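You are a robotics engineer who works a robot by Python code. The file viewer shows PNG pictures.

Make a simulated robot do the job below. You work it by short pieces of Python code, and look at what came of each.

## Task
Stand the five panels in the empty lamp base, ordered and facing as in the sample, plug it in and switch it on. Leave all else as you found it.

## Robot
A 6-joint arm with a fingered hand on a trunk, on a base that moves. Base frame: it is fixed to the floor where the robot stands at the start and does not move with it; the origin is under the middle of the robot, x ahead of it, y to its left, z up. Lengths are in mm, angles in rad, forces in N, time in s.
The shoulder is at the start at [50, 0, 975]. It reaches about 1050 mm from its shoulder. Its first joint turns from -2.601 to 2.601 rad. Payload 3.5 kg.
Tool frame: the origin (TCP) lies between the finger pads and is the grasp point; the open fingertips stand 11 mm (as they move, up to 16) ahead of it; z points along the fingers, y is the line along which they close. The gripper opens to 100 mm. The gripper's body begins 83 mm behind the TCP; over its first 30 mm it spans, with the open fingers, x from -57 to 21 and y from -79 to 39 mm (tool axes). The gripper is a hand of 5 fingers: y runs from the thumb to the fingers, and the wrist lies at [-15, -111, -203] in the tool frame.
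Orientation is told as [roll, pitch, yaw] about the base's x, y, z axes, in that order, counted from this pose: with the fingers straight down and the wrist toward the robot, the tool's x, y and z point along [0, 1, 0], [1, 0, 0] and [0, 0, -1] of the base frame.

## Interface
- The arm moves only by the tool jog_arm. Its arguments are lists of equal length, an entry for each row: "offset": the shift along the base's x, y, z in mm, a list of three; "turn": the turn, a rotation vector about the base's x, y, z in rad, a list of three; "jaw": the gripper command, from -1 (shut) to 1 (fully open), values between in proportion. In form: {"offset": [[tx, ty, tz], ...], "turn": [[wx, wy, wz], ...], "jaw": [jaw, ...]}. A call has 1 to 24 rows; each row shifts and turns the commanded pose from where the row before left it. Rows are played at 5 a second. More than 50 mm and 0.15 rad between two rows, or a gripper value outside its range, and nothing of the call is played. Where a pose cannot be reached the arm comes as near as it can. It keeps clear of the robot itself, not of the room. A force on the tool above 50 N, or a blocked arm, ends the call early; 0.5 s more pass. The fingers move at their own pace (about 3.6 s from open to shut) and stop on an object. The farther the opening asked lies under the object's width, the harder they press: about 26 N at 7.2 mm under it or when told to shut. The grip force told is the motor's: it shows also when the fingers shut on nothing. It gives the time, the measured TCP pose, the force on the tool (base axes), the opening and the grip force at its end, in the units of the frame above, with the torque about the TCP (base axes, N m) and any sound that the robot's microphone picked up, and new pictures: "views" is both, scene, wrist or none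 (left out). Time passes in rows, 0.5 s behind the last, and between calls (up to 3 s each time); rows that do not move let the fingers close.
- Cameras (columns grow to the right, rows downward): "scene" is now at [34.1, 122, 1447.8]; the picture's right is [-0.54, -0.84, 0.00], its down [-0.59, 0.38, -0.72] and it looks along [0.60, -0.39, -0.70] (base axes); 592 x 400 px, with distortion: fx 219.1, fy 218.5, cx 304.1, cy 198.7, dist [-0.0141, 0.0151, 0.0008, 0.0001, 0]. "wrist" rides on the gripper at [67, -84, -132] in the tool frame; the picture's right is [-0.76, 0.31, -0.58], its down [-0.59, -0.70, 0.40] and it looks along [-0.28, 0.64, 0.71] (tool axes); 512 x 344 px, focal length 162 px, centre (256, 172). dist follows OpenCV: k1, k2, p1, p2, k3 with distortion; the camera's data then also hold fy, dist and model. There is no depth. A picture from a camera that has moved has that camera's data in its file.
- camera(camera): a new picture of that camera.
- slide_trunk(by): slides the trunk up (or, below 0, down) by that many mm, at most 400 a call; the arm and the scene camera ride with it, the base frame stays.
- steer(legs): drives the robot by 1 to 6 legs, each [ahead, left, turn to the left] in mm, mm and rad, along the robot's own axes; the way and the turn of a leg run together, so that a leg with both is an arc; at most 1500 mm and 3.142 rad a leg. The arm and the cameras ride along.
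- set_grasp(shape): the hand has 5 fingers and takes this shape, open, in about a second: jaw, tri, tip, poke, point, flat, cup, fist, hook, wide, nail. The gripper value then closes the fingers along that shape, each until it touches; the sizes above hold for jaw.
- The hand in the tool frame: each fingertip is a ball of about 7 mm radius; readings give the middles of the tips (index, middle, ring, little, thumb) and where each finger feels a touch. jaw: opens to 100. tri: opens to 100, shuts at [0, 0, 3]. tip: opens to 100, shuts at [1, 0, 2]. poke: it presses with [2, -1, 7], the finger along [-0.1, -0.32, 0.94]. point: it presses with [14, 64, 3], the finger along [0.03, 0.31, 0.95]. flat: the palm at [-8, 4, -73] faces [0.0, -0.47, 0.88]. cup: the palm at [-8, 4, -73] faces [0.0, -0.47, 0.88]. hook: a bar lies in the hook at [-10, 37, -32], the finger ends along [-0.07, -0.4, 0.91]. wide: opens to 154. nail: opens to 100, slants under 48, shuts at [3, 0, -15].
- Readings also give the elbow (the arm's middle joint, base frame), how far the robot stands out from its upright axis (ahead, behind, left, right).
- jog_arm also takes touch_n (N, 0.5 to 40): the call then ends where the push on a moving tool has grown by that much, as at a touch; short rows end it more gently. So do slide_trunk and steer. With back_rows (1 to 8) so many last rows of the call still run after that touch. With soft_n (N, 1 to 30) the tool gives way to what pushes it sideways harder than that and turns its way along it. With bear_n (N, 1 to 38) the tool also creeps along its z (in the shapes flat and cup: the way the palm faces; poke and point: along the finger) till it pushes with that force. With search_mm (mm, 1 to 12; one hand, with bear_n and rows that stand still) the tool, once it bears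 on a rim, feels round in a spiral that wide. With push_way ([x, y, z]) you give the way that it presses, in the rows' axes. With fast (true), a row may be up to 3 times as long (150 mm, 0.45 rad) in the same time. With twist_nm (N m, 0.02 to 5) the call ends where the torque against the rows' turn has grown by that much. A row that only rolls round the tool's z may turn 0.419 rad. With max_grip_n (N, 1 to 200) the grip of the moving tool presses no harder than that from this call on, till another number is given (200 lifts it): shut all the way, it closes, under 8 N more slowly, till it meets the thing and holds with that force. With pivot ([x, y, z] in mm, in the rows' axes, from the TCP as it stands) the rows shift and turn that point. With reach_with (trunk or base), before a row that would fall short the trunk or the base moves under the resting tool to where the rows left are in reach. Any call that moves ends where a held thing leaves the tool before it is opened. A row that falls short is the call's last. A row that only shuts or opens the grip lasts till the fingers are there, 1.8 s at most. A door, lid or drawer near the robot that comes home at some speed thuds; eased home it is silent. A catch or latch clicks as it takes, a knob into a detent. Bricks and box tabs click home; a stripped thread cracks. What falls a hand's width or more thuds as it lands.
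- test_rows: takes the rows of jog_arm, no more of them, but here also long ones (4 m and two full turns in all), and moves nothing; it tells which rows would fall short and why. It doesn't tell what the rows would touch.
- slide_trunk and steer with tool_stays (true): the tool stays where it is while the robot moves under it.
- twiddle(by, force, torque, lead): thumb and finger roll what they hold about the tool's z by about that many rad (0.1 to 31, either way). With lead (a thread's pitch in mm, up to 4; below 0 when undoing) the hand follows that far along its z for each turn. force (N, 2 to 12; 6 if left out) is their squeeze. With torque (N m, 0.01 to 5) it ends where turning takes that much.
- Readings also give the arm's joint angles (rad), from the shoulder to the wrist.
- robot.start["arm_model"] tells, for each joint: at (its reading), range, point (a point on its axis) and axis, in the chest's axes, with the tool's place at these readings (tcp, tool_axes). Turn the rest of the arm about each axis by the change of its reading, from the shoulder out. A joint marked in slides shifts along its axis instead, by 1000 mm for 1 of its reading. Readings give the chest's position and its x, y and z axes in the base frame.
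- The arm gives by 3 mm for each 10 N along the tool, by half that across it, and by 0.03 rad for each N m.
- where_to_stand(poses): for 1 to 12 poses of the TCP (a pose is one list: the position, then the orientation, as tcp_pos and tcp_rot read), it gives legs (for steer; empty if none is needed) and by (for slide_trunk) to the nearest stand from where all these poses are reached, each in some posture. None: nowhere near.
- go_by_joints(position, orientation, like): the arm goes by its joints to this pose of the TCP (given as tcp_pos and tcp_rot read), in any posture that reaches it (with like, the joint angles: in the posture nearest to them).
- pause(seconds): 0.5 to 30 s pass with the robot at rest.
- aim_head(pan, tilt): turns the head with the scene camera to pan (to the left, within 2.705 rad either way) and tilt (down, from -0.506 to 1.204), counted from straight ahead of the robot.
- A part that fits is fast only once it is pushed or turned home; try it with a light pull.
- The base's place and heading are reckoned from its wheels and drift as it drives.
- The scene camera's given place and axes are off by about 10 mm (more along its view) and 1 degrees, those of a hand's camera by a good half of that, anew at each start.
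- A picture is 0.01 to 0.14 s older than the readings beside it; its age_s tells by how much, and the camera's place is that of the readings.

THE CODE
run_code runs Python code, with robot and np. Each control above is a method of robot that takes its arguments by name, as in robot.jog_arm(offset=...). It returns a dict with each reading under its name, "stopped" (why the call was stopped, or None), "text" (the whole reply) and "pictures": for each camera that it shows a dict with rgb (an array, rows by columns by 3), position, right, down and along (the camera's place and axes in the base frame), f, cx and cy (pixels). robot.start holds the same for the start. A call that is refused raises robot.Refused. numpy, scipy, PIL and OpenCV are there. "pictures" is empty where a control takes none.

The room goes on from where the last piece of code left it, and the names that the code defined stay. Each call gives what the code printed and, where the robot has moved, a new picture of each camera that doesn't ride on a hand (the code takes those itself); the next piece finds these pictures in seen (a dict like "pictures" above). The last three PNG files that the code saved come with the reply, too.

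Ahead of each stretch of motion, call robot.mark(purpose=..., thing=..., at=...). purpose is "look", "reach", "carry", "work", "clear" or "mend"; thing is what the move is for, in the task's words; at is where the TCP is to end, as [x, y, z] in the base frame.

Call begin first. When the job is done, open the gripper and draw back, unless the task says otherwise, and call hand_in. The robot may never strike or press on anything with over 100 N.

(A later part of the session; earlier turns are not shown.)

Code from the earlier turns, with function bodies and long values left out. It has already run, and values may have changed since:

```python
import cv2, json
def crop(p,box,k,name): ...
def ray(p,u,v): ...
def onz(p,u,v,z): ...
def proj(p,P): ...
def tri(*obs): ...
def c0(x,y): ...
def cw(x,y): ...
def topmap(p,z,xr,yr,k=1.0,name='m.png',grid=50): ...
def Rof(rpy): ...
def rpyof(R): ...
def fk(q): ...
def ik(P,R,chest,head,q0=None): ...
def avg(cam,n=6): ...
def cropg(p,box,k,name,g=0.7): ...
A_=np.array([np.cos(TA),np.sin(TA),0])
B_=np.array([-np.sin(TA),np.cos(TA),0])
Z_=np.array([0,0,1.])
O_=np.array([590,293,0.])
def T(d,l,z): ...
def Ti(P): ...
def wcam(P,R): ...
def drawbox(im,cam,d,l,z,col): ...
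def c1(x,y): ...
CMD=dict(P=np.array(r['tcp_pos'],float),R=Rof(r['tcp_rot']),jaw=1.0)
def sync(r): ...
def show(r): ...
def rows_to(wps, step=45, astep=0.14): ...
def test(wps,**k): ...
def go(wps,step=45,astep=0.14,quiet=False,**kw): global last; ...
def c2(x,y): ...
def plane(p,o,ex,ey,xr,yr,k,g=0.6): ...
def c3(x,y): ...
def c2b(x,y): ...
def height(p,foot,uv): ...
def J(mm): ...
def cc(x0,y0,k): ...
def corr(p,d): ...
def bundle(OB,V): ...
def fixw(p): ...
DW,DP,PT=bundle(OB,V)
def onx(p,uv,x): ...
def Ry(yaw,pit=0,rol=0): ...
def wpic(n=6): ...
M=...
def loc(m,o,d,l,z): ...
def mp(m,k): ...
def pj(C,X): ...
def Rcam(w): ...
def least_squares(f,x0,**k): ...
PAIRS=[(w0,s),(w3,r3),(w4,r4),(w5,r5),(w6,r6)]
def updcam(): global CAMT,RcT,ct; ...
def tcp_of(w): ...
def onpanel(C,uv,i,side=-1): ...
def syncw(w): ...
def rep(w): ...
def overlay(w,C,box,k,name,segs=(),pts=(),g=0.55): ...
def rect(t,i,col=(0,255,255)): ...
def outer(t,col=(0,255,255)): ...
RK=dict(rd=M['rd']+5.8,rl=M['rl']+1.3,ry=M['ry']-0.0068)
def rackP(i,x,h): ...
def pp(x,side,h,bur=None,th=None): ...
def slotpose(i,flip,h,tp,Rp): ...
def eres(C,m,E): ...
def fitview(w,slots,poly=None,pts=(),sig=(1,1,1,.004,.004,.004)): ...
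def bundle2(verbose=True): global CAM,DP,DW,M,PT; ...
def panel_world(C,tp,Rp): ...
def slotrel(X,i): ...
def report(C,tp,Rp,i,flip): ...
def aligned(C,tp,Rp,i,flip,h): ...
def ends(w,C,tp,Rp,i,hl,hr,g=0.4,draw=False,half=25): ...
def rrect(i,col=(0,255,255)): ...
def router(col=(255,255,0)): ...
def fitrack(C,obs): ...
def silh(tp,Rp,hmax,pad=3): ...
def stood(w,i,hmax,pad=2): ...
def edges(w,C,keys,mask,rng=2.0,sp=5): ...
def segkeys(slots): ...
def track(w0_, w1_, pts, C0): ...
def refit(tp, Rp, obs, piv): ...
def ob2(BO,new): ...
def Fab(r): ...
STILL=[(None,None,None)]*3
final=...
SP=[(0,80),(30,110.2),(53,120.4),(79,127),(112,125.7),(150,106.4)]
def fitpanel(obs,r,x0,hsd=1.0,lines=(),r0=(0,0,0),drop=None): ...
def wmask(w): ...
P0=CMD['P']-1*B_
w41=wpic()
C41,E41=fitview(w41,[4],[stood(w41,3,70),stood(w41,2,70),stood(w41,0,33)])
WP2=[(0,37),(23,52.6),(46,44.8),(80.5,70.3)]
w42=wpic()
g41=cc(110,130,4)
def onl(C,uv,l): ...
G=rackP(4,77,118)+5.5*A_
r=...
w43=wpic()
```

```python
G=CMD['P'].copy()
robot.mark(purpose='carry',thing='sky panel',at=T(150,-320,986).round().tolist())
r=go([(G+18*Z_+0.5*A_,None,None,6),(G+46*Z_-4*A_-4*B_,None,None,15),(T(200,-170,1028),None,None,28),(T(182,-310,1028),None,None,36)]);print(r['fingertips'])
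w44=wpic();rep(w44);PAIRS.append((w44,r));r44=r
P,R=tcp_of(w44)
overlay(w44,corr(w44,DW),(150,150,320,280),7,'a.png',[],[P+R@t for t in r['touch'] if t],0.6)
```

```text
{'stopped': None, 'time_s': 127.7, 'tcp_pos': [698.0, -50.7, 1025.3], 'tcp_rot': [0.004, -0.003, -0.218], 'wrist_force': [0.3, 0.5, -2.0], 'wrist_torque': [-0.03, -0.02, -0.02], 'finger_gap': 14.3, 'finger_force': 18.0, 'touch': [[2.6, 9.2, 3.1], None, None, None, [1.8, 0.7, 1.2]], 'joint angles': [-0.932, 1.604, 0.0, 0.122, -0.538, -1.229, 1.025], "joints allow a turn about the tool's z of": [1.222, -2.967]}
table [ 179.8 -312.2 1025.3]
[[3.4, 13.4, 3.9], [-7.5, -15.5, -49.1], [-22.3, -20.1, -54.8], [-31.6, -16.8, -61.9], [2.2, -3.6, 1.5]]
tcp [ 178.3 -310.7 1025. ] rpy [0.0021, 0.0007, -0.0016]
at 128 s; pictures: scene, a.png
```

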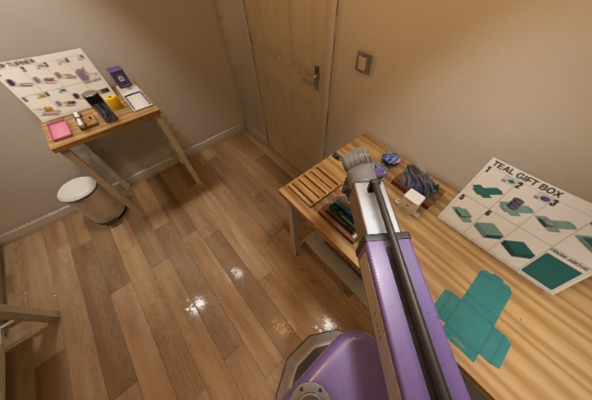

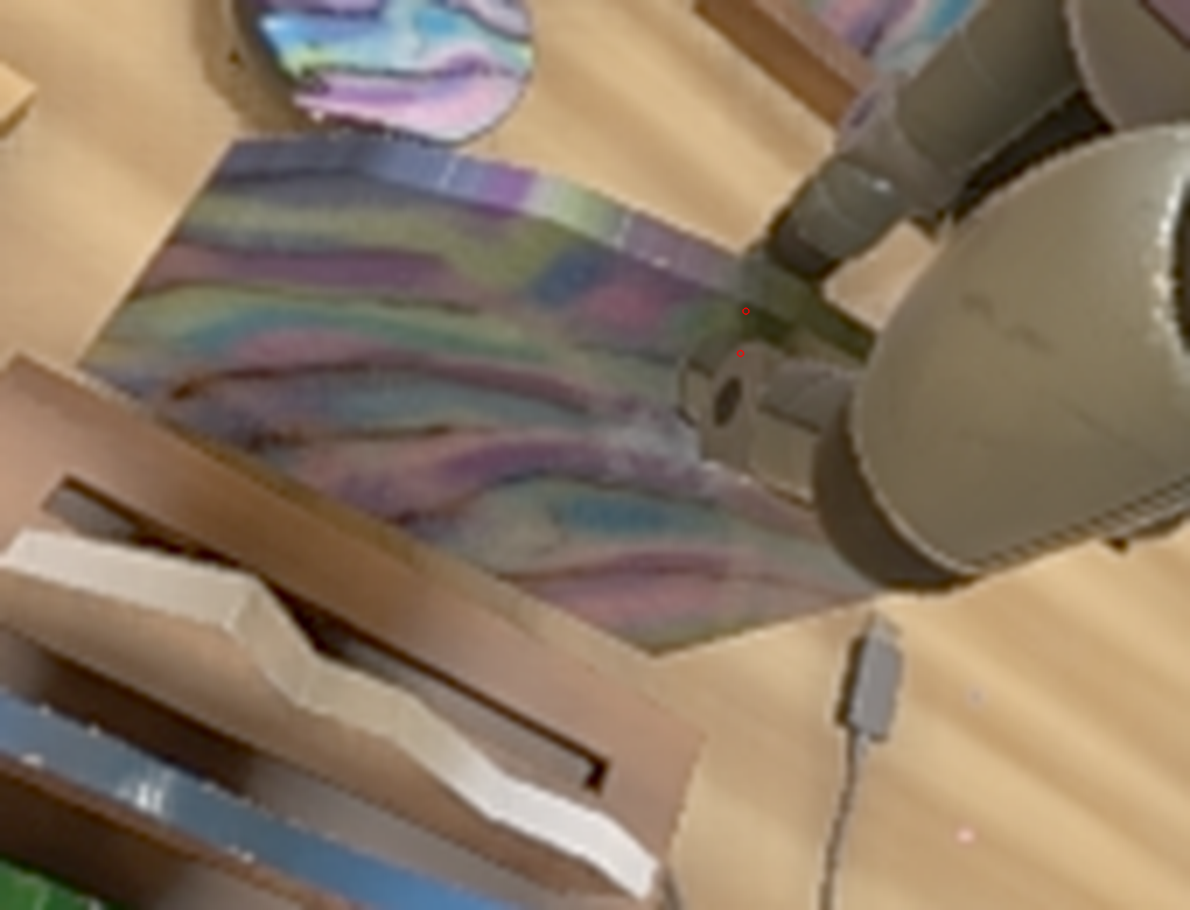

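```python
k7=cc(150,150,7)
sobs=[(0,-1,None,k7(73,364)),(150,-1,None,k7(654,659)),(0,1,80,k7(235,142)),(0,-1,80,k7(210,177))]
# left shoulder height from the rack picture (lean known from the pinch)
C43=corr(w43,DW);o,d=ray(C43,*cc(130,130,5)(280,189))
for lean in(0.07,0.08):
    n=A_-lean*Z_;P0=rackP(4,0,-5)+3.7*A_;X=o+d*((P0-o)@n)/(d@n);print(Ti(X)-Ti(rackP(4,0,0)))
tp,Rp=fitpanel(sobs,r44,[4,0,128],lines=[k7(390,524),k7(200,429),k7(560,610)],drop=127.7,hsd=1.5)
overlay(w44,corr(w44,DW),(70,180,280,344),5.5,'a.png',rect('S',4)+outer('B'),[],0.6)
```

```text
[ 9.7  1.8 81.3]
[10.5  1.9 80. ]
panel [  7.643  -3.948 127.124   0.068   0.023  -0.066  11.737   7.537  -1.208
   0.   ] 
sd [0.205 0.248 0.446 0.004 0.003 0.003 0.648 0.248] 
res [ 1.3  1.  -1.3 -0.9 -0.1 -0.2 -0.2 -0.4 -0.4  0.1 -0.5  1.1 -0.7 -0.9
 -0.4  0.5 -0.8  0. ]
at 128 s; pictures: a.png
```

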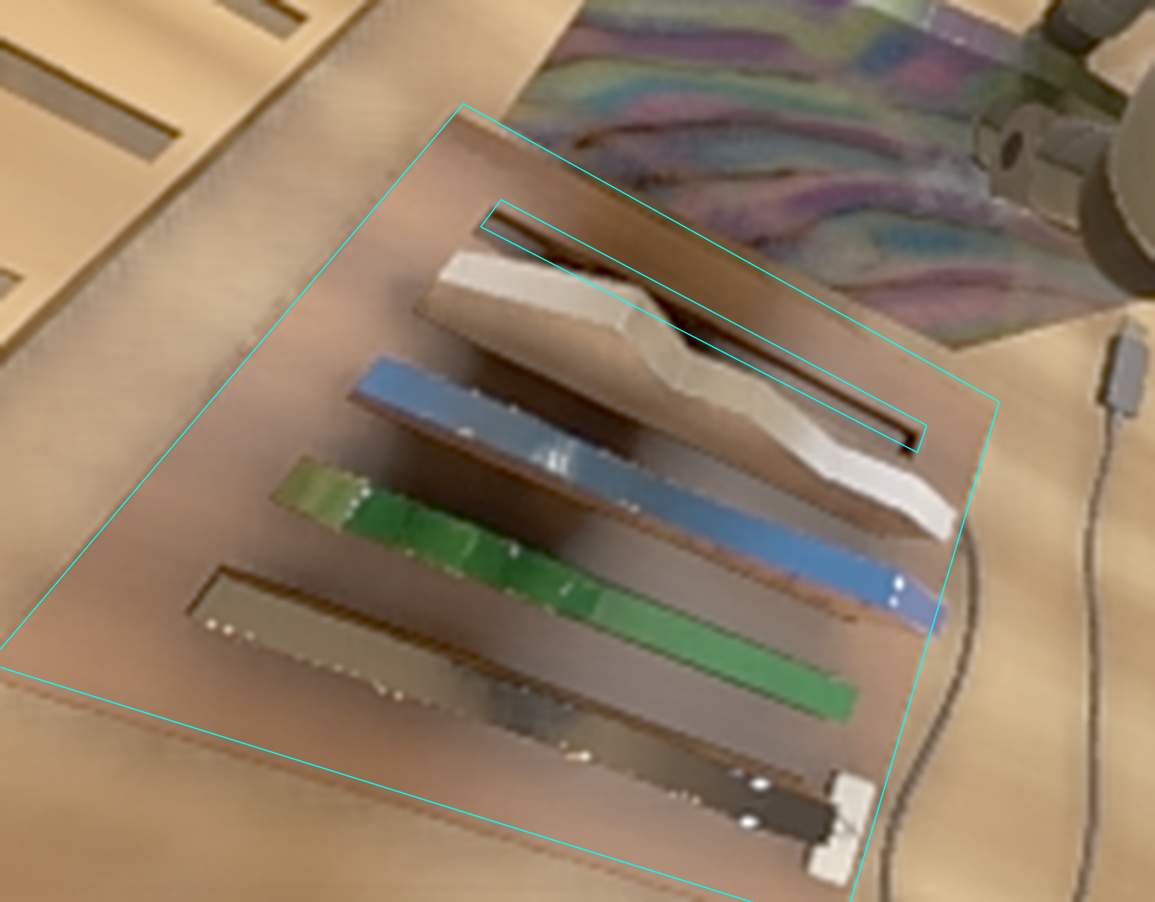

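```python
g44=cc(70,180,5.5)
pts44=[(('B',1,1,1),g44(456,112)),(('B',1,-1,1),g44(995,412)),(('S',4,1,1),g44(494,207)),(('S',4,-1,1),g44(471,232)),(('S',4,1,-1),g44(921,432)),(('S',4,-1,-1),g44(910,460)),(('S',0,1,1),g44(221,563)),(('S',3,-1,1),g44(412,309)),(('S',2,-1,1),g44(346,398)),(('S',2,-1,-1),g44(854,624))]
def smask(w): return [silh(tp,Rp,100,1),stood(w,3,60),stood(w,2,50),stood(w,0,33)]
C44,E44=fitview(w44,[4],smask(w44),pts44,sig=(2,2,2,.004,.004,.004));report(C44,tp,Rp,4,False)
def slotpose(i,flip,h,tp,Rp,lean=0,dl=0):
    Rt=Ry(M['by']+(np.pi if flip else 0),lean)@Rp.T
    return loc(M,'b',(i-2)*M['sp'],dl,M['bz']+h)-Rt@tp,Rt
def aligned(C,tp,Rp,i,flip,h,lean=0,dl=0):
    Pw,Rw,Pt,Rt=panel_world(C,tp,Rp)
    P,R=slotpose(i,flip,h,tp,Rp,lean,dl)
    return CMD['P']+(P-Pt),R@Rt.T@CMD['R']
P,R=aligned(C44,tp,Rp,4,False,4,0.08);print(Ti(P),rpyof(R),Ti(slotpose(4,False,4,tp,Rp,0.08)[0]))
r=go([(P+12*Z_+2*A_,R,None,12),(P,None,None,7)]+STILL[:2]);print(r['fingertips']);Fab(r)
w45=wpic();rep(w45);PAIRS.append((w45,r));r45=r
C45=corr(w45,DW);report(C45,tp,Rp,4,False)
Lc,Rc=ends(w45,C45,tp,Rp,4,20,20,g=0.6)
overlay(w45,C45,(90,175,280,335),6,'c.png',[],[],0.6)
```

```text
view [ 1.83 -0.39  0.88] [ 4.8 -0.7 -1.1] 67 edge pts, rms px 0.21
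mid [22.79 12.17 28.78] near end [18.86 87.03 30.92] far end [ 26.72 -62.7   26.64] lean 0.066
[ 160.9 -319.  1003.3] [-0.029  0.013 -0.27 ] [ 159.3 -320.7 1001.1]
{'stopped': None, 'time_s': 129.4, 'tcp_pos': [676.5, -55.7, 1002.5], 'tcp_rot': [-0.029, 0.014, -0.266], 'wrist_force': [0.7, 0.4, -1.7], 'mean force': [0.18, -0.06, -1.81], 'wrist_torque': [-0.01, 0.0, 0.06], 'finger_gap': 14.1, 'finger_force': 18.1, 'touch': [[3.4, 7.8, 2.6], None, None, None, [3.6, 0.4, 2.3]], 'joint angles': [-0.958, 1.566, 0.0, 0.113, -0.567, -1.267, 1.094], "joints allow a turn about the tool's z of": [1.222, -2.967]}
table [ 159.9 -321.7 1002.5]
[[0.5, 11.7, 2.8], [-7.5, -15.5, -49.1], [-22.3, -20.1, -54.8], [-31.6, -16.8, -61.9], [5.8, -3.7, 2.3]]
F a,b,z [ 0.19 -0.02 -1.81]
tcp [ 160.6 -321.8 1001.8] rpy [-0.0281, 0.0123, -0.0489]
mid [ 1.19 -1.38  4.67] near end [ 1.09 73.62  4.53] far end [  1.29 -76.38   4.81] lean 0.081
at 129 s; pictures: scene, a.png, b.png, c.png
```

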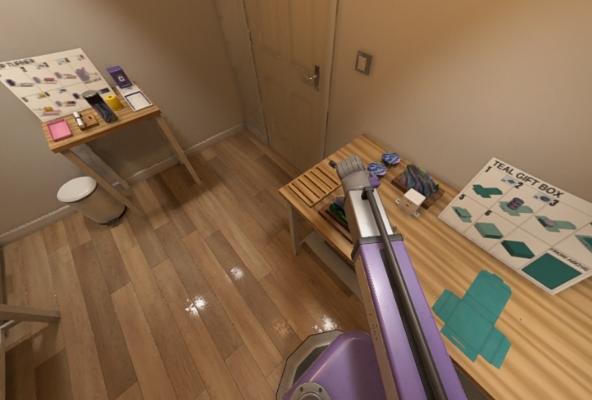

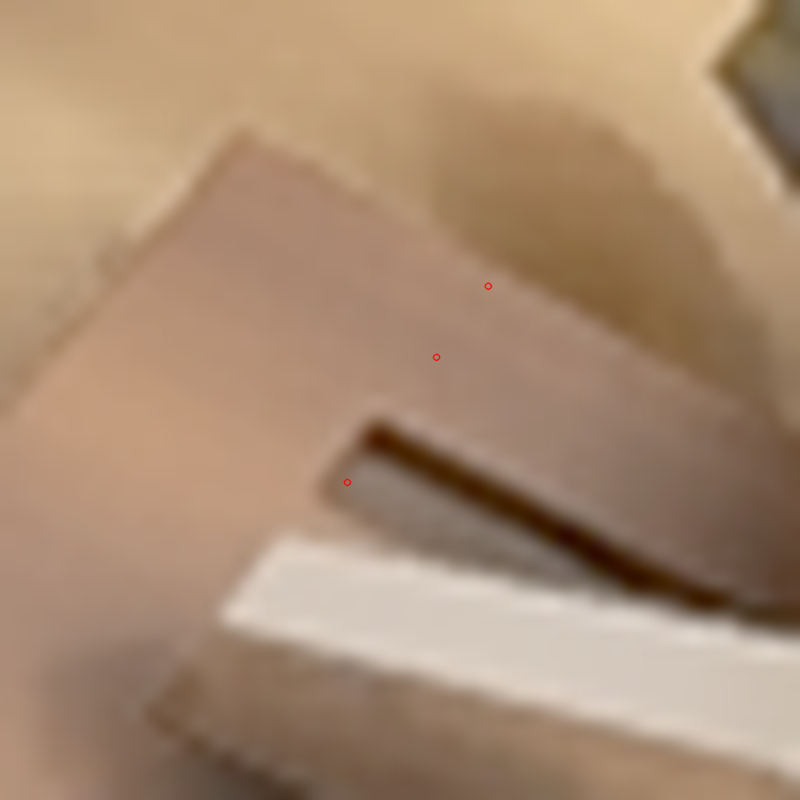

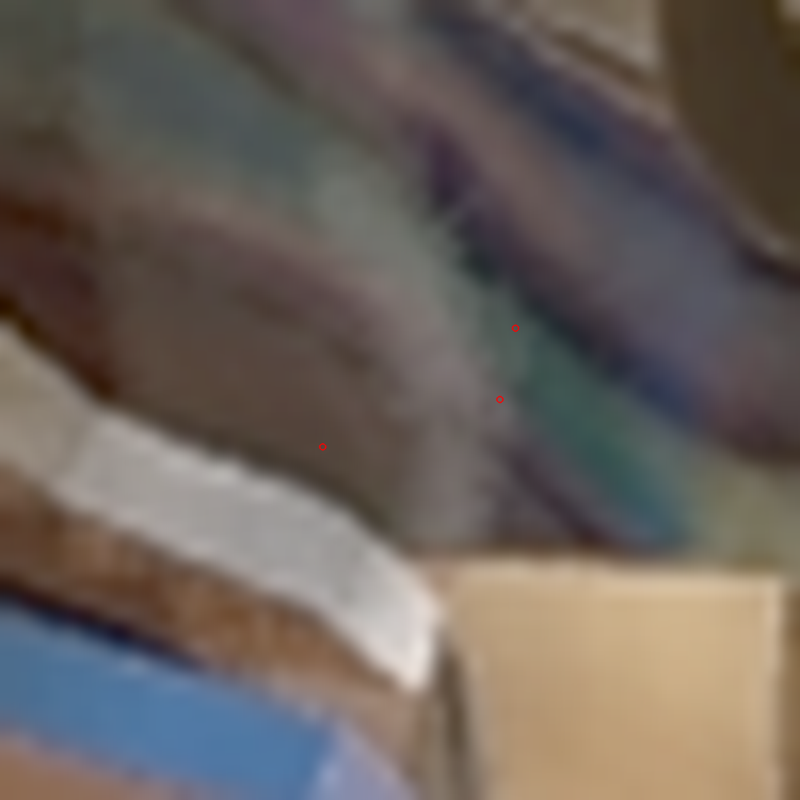

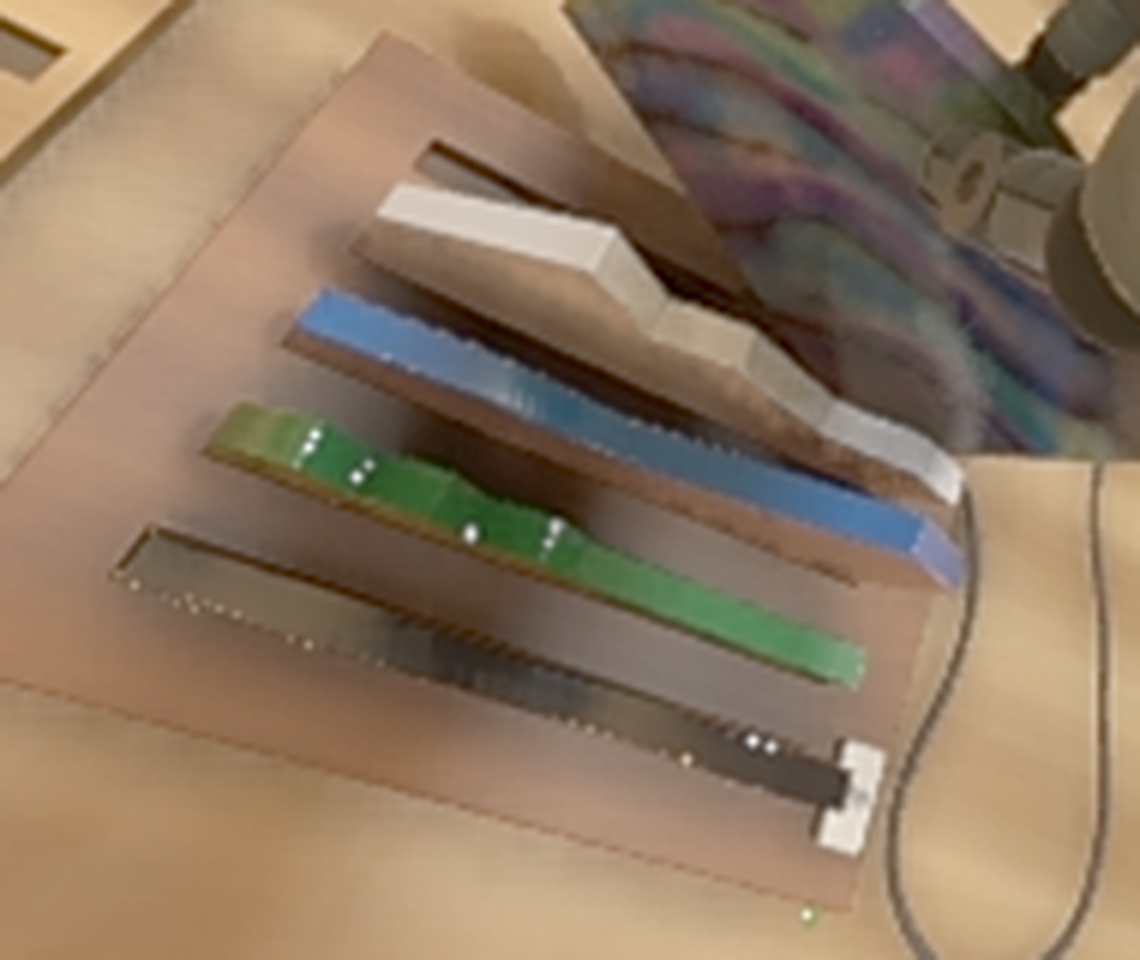

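```python
w46=wpic()
overlay(w46,C45,(130,120,330,290),6,'a.png',[],[],0.6)
print(np.abs(w46['rgb'].astype(int)-w45['rgb']).mean())
p46=avg('scene');cropg(p46,(290,140,410,250),8,'b.png')
```

```text
3.804931640625
at 129 s; pictures: a.png, b.png
```

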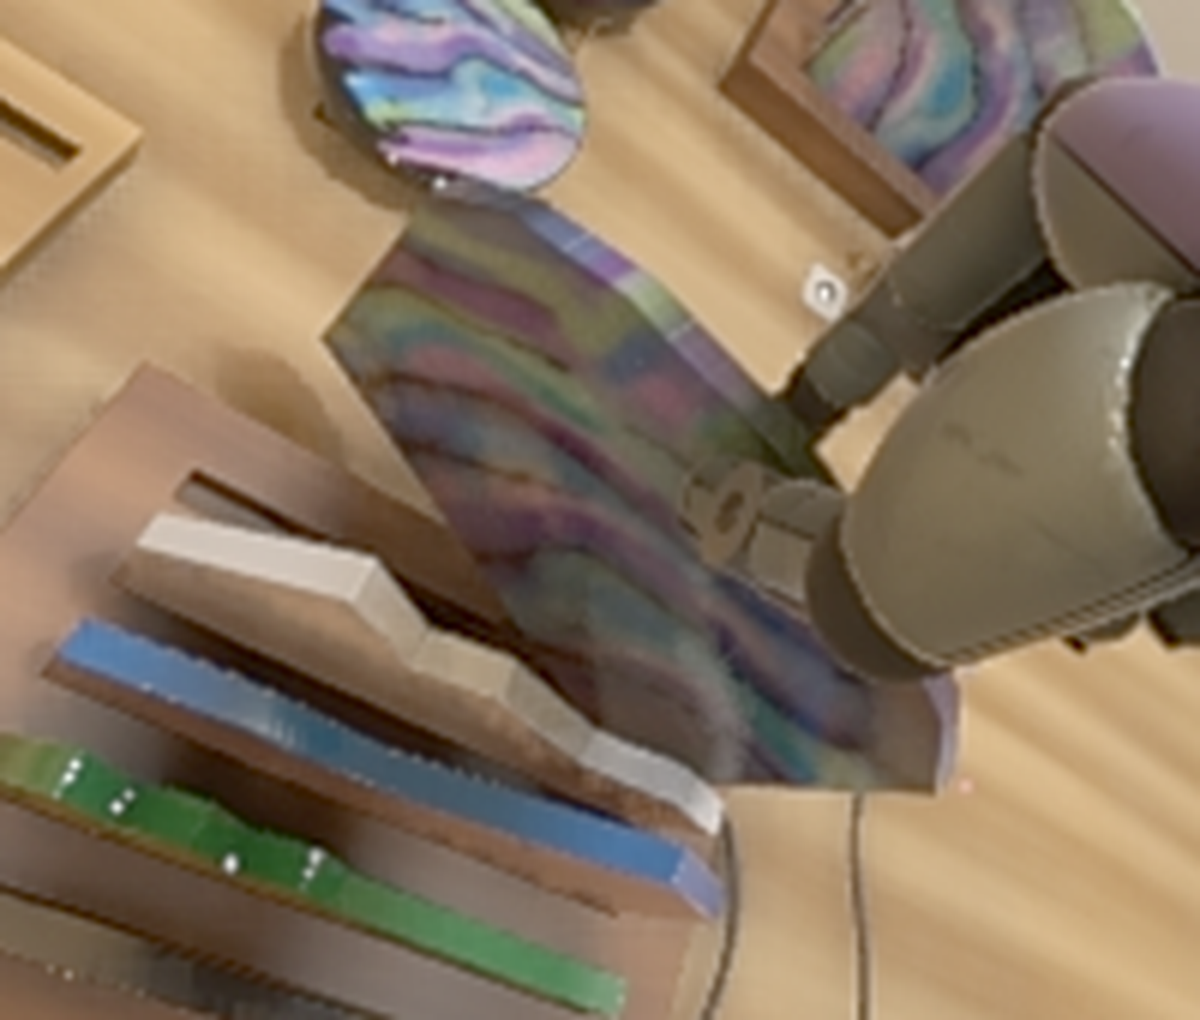

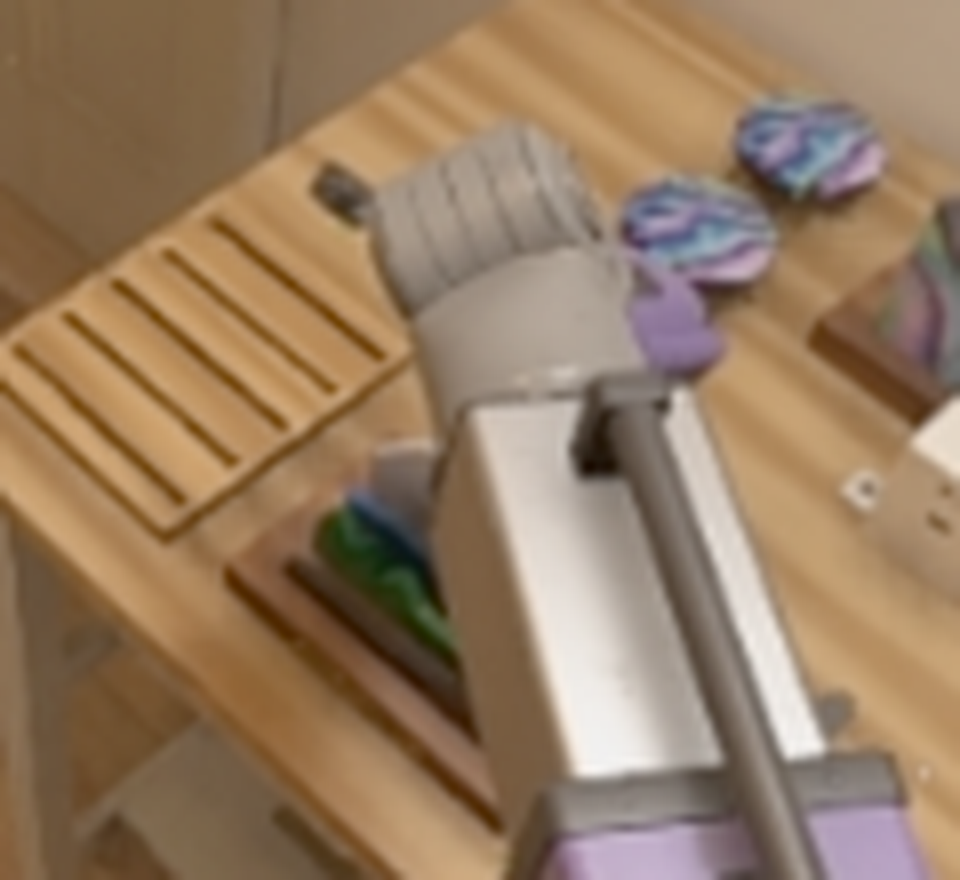

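```python
m6=cc(130,120,6);g45=cc(90,175,6)
tpA,RpA=tp,Rp
tp,Rp=fitpanel([(0,-1,None,m6(321,338)),(0,1,79,m6(443,178)),(150,-1,106.4,m6(936,796)),(150,1,106.4,m6(955,765))],r45,[4,0,128],lines=[m6(440,517),m6(510,620)],drop=127.4,hsd=1.5,r0=(0,0,0.4))
pts45=[(('B',1,1,1),g45(385,30)),(('B',-1,-1,1),g45(851,912)),(('S',4,1,1),g45(436,138)),(('S',4,-1,1),g45(412,166)),(('S',0,1,1),g45(150,523)),(('S',0,-1,1),g45(107,574)),(('S',3,-1,1),g45(347,249)),(('S',2,-1,1),g45(279,344)),(('S',1,-1,1),g45(199,452)),(('S',2,-1,-1),g45(858,587))]
C45,_=fitview(w45,[4],smask(w45),pts45);report(C45,tp,Rp,4,False)
Pw,Rw,_,_=panel_world(C45,tp,Rp);print([slotrel(Pw+Rw@pp(150,-1,h),3) for h in(None,25)])
```

```text
panel [ 10.722  12.924 126.491  -0.058   0.021   0.415  12.331   7.178  -2.297
   3.819  -0.001   0.001] 
sd [0.293 0.402 0.452 0.005 0.005 0.007 0.61  0.245] 
res [-1.   0.2  3.1  1.4 -0.3 -1.7 -0.5 -0.4  0.4  0.3  1.9  2.5 -0.5  0.5
 -0.7 -1.5  2.5 -0.1  0.1]
view [-0.2   1.35  0.51] [ 0.4 -1.9  1.7] 71 edge pts, rms px 0.24
mid [17.42  0.52  3.82] near end [51.91 67.12  4.11] far end [-17.07 -66.08   3.53] lean -0.047
[array([  1.7 , -64.38,   3.34]), array([ -0.04, -63.64,  40.29])]
at 129 s; pictures: none, as the robot has not moved
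```

```python
robot.mark(purpose='mend',thing='sky panel',at=CMD['P'].round().tolist())
r=go(STILL*2,max_grip_n=9);print(r['fingertips']);Fab(r)
w47=wpic();rep(w47);r47=r
overlay(w47,C45,(130,120,330,290),6,'a.png',[],[],0.6)
```

```text
{'stopped': None, 'time_s': 131.6, 'tcp_pos': [676.2, -55.3, 1002.0], 'tcp_rot': [-0.029, 0.014, -0.266], 'wrist_force': [-0.3, -0.4, -1.5], 'mean force': [-0.06, 0.03, -1.72], 'wrist_torque': [0.0, -0.01, -0.01], 'finger_gap': 5.3, 'finger_force': 9.2, 'touch': [[1.8, 8.8, 3.5], None, None, None, [1.9, 0.5, 3.8]], 'joint angles': [-0.958, 1.564, 0.0, 0.113, -0.565, -1.267, 1.094], "joints allow a turn about the tool's z of": [1.222, -2.967]}
table [ 159.5 -321.4 1002. ]
[[1.2, 13.6, 2.5], [-8.3, -15.6, -49.0], [-22.3, -20.1, -54.8], [-31.6, -16.8, -61.9], [2.4, -5.6, 3.1]]
F a,b,z [-0.07  0.02 -1.72]
tcp [ 160.3 -321.5 1001.2] rpy [-0.0278, 0.0128, -0.049]
at 132 s; pictures: scene, a.png
```

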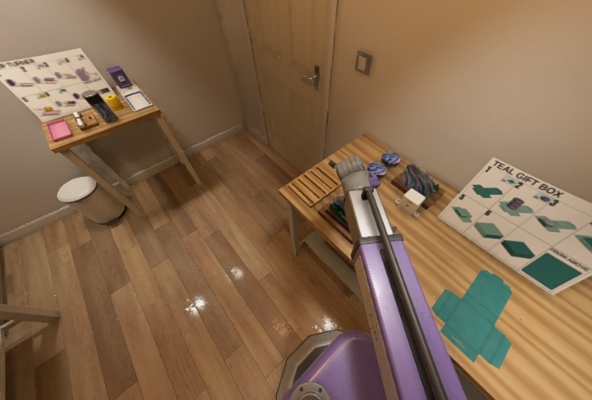

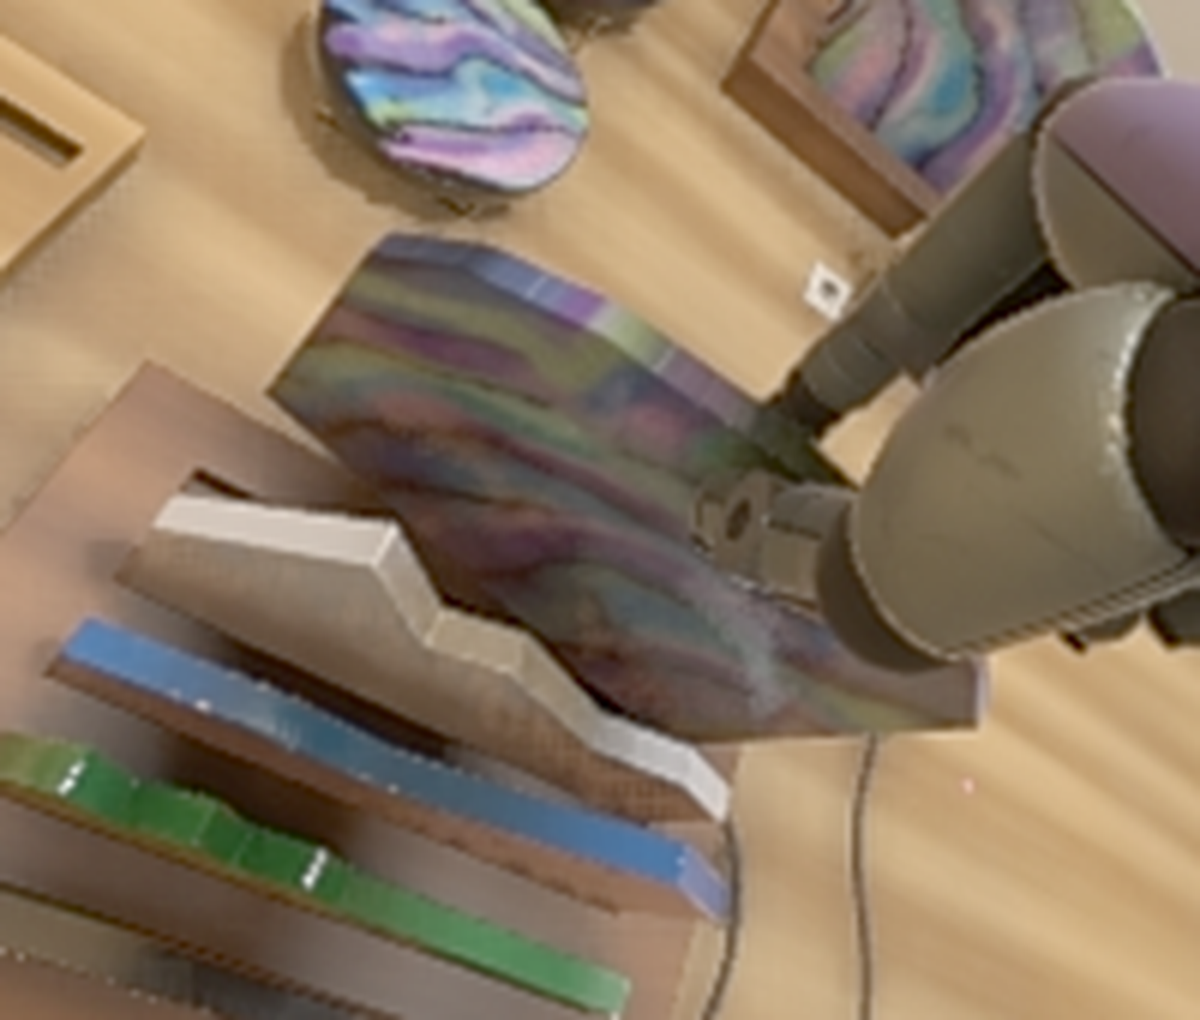

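```python
r=robot.pause(seconds=1.0);print(r['fingertips'],r['touch'],r['finger_force']);Fab(r);r48=r
w48=wpic()
def cmpflow(wa,wb,uvs):
    g0=cv2.cvtColor(wa['rgb'],cv2.COLOR_RGB2GRAY);g1=cv2.cvtColor(wb['rgb'],cv2.COLOR_RGB2GRAY)
    g1=np.clip(g1*(g0.mean()/g1.mean()),0,255).astype(np.uint8)
    u=np.array(uvs,np.float32).reshape(-1,1,2);v,st,er=cv2.calcOpticalFlowPyrLK(g0,g1,u,None,winSize=(9,9),maxLevel=1);return (v-u)[:,0]
print(cmpflow(w47,w48,[m6(265,392),m6(389,232),m6(979,728)]))
tch=[None if a is None else list((np.array(a)+b)/2) for a,b in zip(r47['touch'],r48['touch'])]
tp,Rp=fitpanel([(0,-1,None,m6(265,392)),(0,1,78,m6(389,232)),(150,-1,108,m6(979,728)),(150,1,108,m6(990,693))],dict(touch=tch),[4,0,128],lines=[m6(345,464),m6(520,622)],drop=127.4,hsd=1.5,r0=(0,0,0.2))
C48,_=fitview(w48,[4],smask(w48),track(w45,w48,[pts45[i] for i in(0,1,4,5,6,7,8)],C45));report(C48,tp,Rp,4,False)
overlay(w48,C48,(165,150,305,260),8,'a.png',[],[],0.6)
```

```text
[[1.2, 13.6, 2.5], [-8.3, -15.6, -49.0], [-22.3, -20.1, -54.8], [-31.6, -16.8, -61.9], [0.3, -4.9, 3.5]] [[0.9, 9.0, 2.5], None, None, None, [0.8, 1.0, 3.3]] 9.1
F a,b,z [ 0.07  0.12 -1.82]
[[-6.927  4.736]
 [11.071  4.571]
 [ 2.159 -4.891]]
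panel [  8.279  10.055 127.058  -0.034   0.023   0.171  11.779   7.545  -1.628
   0.612   0.     -0.   ] 
sd [0.28  0.407 0.461 0.005 0.005 0.006 0.612 0.249] 
res [-0.2  0.4  0.1 -0.5  0.  -0.5 -0.1  0.8 -0.1  0.6  0.4 -0.4  0.2 -0.3
  0.5 -1.1  0.4  0.  -0. ]
view [-0.09  0.24  1.86] [ 1.9 -0.5 -2.2] 65 edge pts, rms px 0.32
mid [14.6  -1.89  2.63] near end [31.81 71.11  2.22] far end [ -2.6  -74.89   3.04] lean -0.02
at 133 s; pictures: scene, a.png
```

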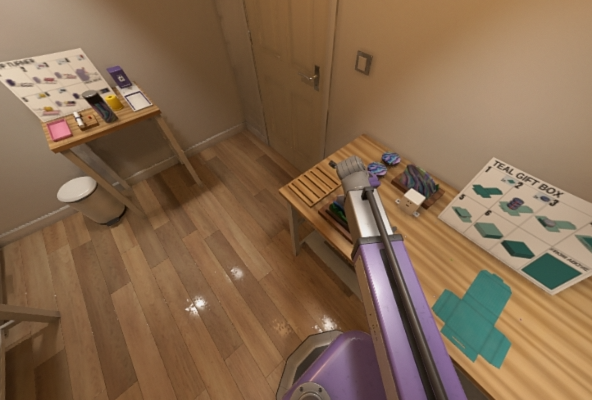

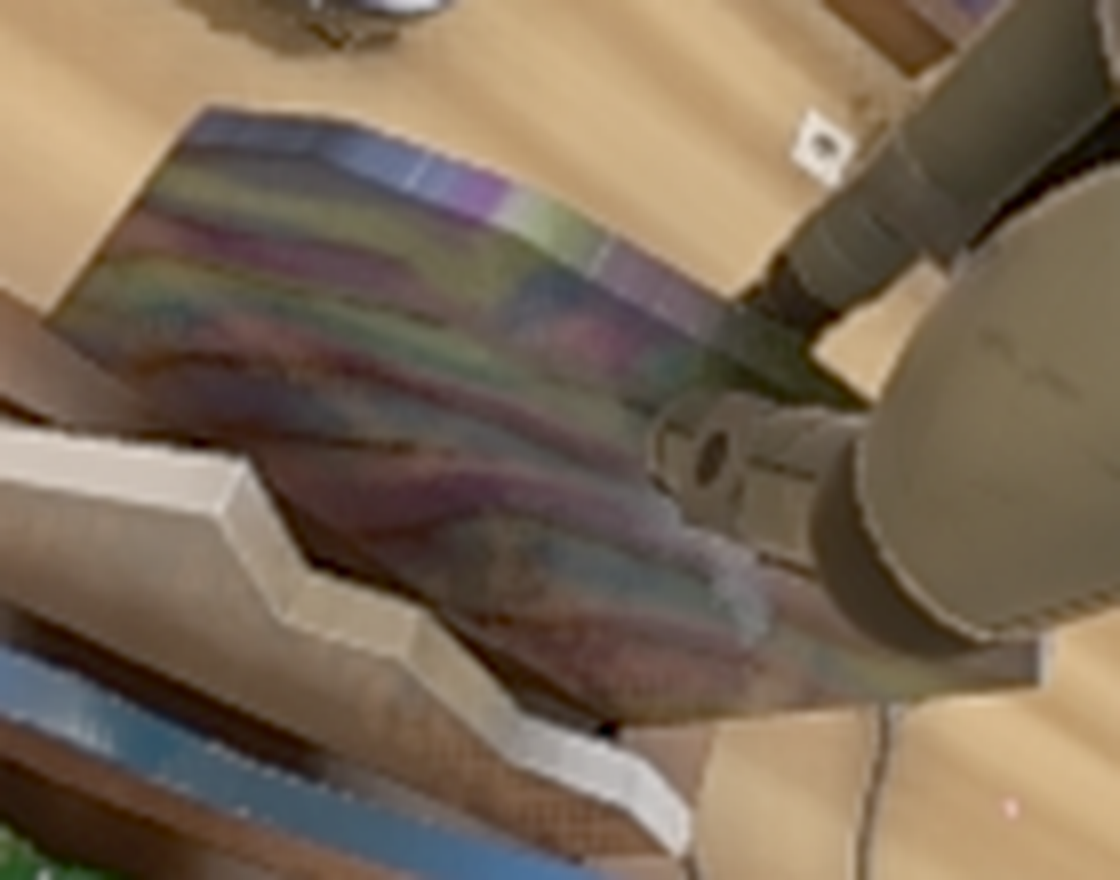

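```python
n8=cc(165,150,8)
r=robot.pause(seconds=2.5);print(r['fingertips'],r['touch'],r['finger_force']);wa=wpic(3);ra=r
r=robot.pause(seconds=1.0);print(r['fingertips'],r['touch'],r['finger_force']);Fab(r);r49=r
w49=wpic()
print(cmpflow(wa,w49,[n8(45,325),n8(205,105),n8(500,205),n8(1040,686)]))
overlay(w49,C48,(160,150,305,260),8,'a.png',[],[],0.6)
```

```text
[[1.2, 13.6, 2.5], [-8.3, -15.6, -49.0], [-22.3, -20.1, -54.8], [-31.6, -16.8, -61.9], [0.3, -4.9, 3.5]] [[0.6, 9.1, 2.8], None, None, None, [0.6, 0.6, 3.1]] 9.2
[[1.2, 13.6, 2.5], [-9.3, -14.4, -47.2], [-22.3, -20.1, -54.8], [-31.6, -16.8, -61.9], [0.3, -4.9, 3.5]] [[1.7, 8.8, 2.9], None, None, None, [0.7, 1.0, 2.9]] 9.4
F a,b,z [-0.21 -0.12 -1.73]
[[ 0.073  0.03 ]
 [ 0.066 -0.084]
 [ 0.006  0.049]
 [ 0.118  0.012]]
at 136 s; pictures: scene, a.png
```

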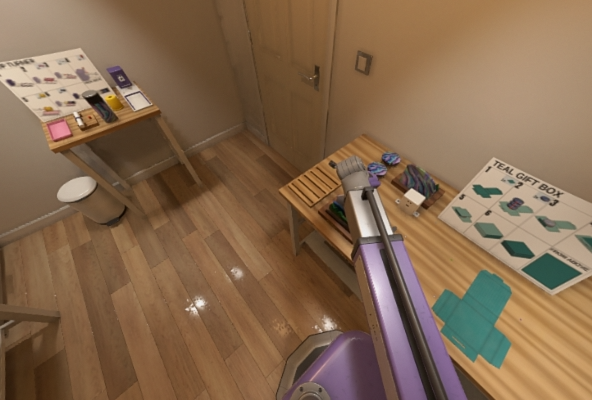

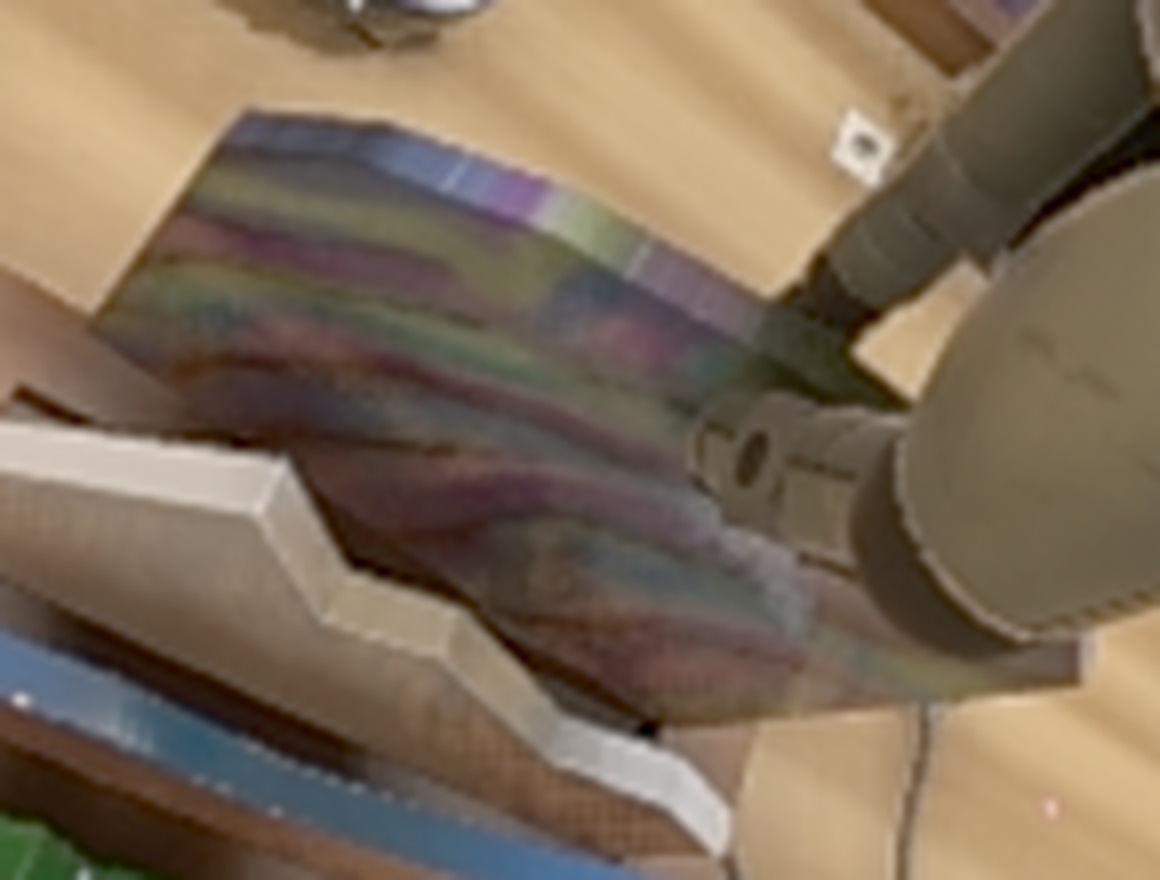

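```python
o8=cc(160,150,8)
tch=[None if a is None else list((np.array(a)+b+np.array(c))/3) for a,b,c in zip(r49['touch'],r48['touch'],ra['touch'])]
sob=[(0,-1,None,o8(85,327)),(0,1,78,o8(246,107)),(0,-1,78,o8(219,145)),(150,-1,None,o8(668,727)),(150,-1,108,o8(1083,684)),(150,1,108,o8(1095,640))]
tp,Rp=fitpanel(sob,dict(touch=tch),[4,0,128],lines=[o8(560,658),o8(180,392)],drop=127.4,hsd=1.5,r0=(0,0,0.1))
pts49=[pts45[i] for i in(0,1,2,4,5,6,7,8)]
pts49=[(k,tuple(np.array(uv)+d)) for (k,uv),d in zip(pts49,np.tile(np.median(cmpflow(w45,w49,[pts45[i][1] for i in(0,1,4,5,7,8)]),0),(8,1)))]
def smask(w): return [silh(tp,Rp,100,1),stood(w,3,75,5),stood(w,2,50),stood(w,0,33)]
C49,_=fitview(w49,[4],smask(w49),pts49);report(C49,tp,Rp,4,False)
P,R=aligned(C49,tp,Rp,4,False,3,0.08);print(Ti(P),rpyof(R))
robot.mark(purpose='carry',thing='sky panel',at=T(150,-320,986).round().tolist())
r=go([(P,R,None,3)]+STILL,astep=0.025);print(r['fingertips']);Fab(r)
w50=wpic();rep(w50);PAIRS.append((w50,r));r50=r
C50=corr(w50,DW);report(C50,tp,Rp,4,False)
print(cmpflow(w49,w50,[o8(246,107),o8(540,205),o8(1083,684),o8(580,290)]))
Lc,Rc=ends(w50,C50,tp,Rp,4,20,20,g=0.6)
overlay(w50,C50,(80,175,280,344),5.5,'c.png',[],[],0.6)
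```

```text
panel [  7.209   9.449 127.736  -0.033   0.031   0.044  12.05    7.456   0.191
   0.04   -0.     -0.   ] 
sd [0.212 0.265 0.425 0.003 0.003 0.003 0.607 0.228] 
res [-1.8 -1.1  1.3  0.8 -1.  -0.5  1.6  1.3  0.6  0.3 -0.5  0.3  1.7 -0.1
  0.1 -0.9  1.5  0.1  0.2  0.1  0.  -0.  -0. ]
view [0.07 0.71 1.56] [2.  0.3 2.5] 60 edge pts, rms px 0.21
mid [13.74 -2.93  2.15] near end [21.84 71.63  2.52] far end [  5.64 -77.49   1.77] lean -0.02
[ 160.3 -316.3 1004.3] [-0.03   0.113 -0.161]
{'stopped': None, 'time_s': 137.9, 'tcp_pos': [675.7, -52.7, 1002.3], 'tcp_rot': [-0.03, 0.112, -0.166], 'wrist_force': [0.1, 0.5, -1.9], 'mean force': [0.21, -0.14, -1.58], 'wrist_torque': [0.02, -0.03, 0.04], 'finger_gap': 5.4, 'finger_force': 9.3, 'touch': [[1.1, 9.7, 2.7], None, None, None, [0.9, 1.4, 1.9]], 'joint angles': [-0.923, 1.583, 0.0, 0.119, -0.438, -1.267, 0.93], "joints allow a turn about the tool's z of": [1.222, -1.92]}
table [ 158.4 -319.  1002.3]
[[1.6, 13.9, 2.9], [-9.3, -14.4, -47.2], [-22.3, -20.1, -54.8], [-31.6, -16.8, -61.9], [1.5, -3.9, 2.7]]
F a,b,z [ 0.24 -0.09 -1.58]
tcp [ 158.1 -318.  1002. ] rpy [-0.0305, 0.1125, 0.0529]
mid [-1.14  1.17  3.94] near end [-0.74 76.17  3.68] far end [ -1.54 -73.83   4.2 ] lean 0.079
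[[-1.059  1.589]
 [ 0.335  0.834]
 [ 0.198 -1.622]
 [-0.703  0.575]]
at 138 s; pictures: scene, a.png, b.png, c.png
```

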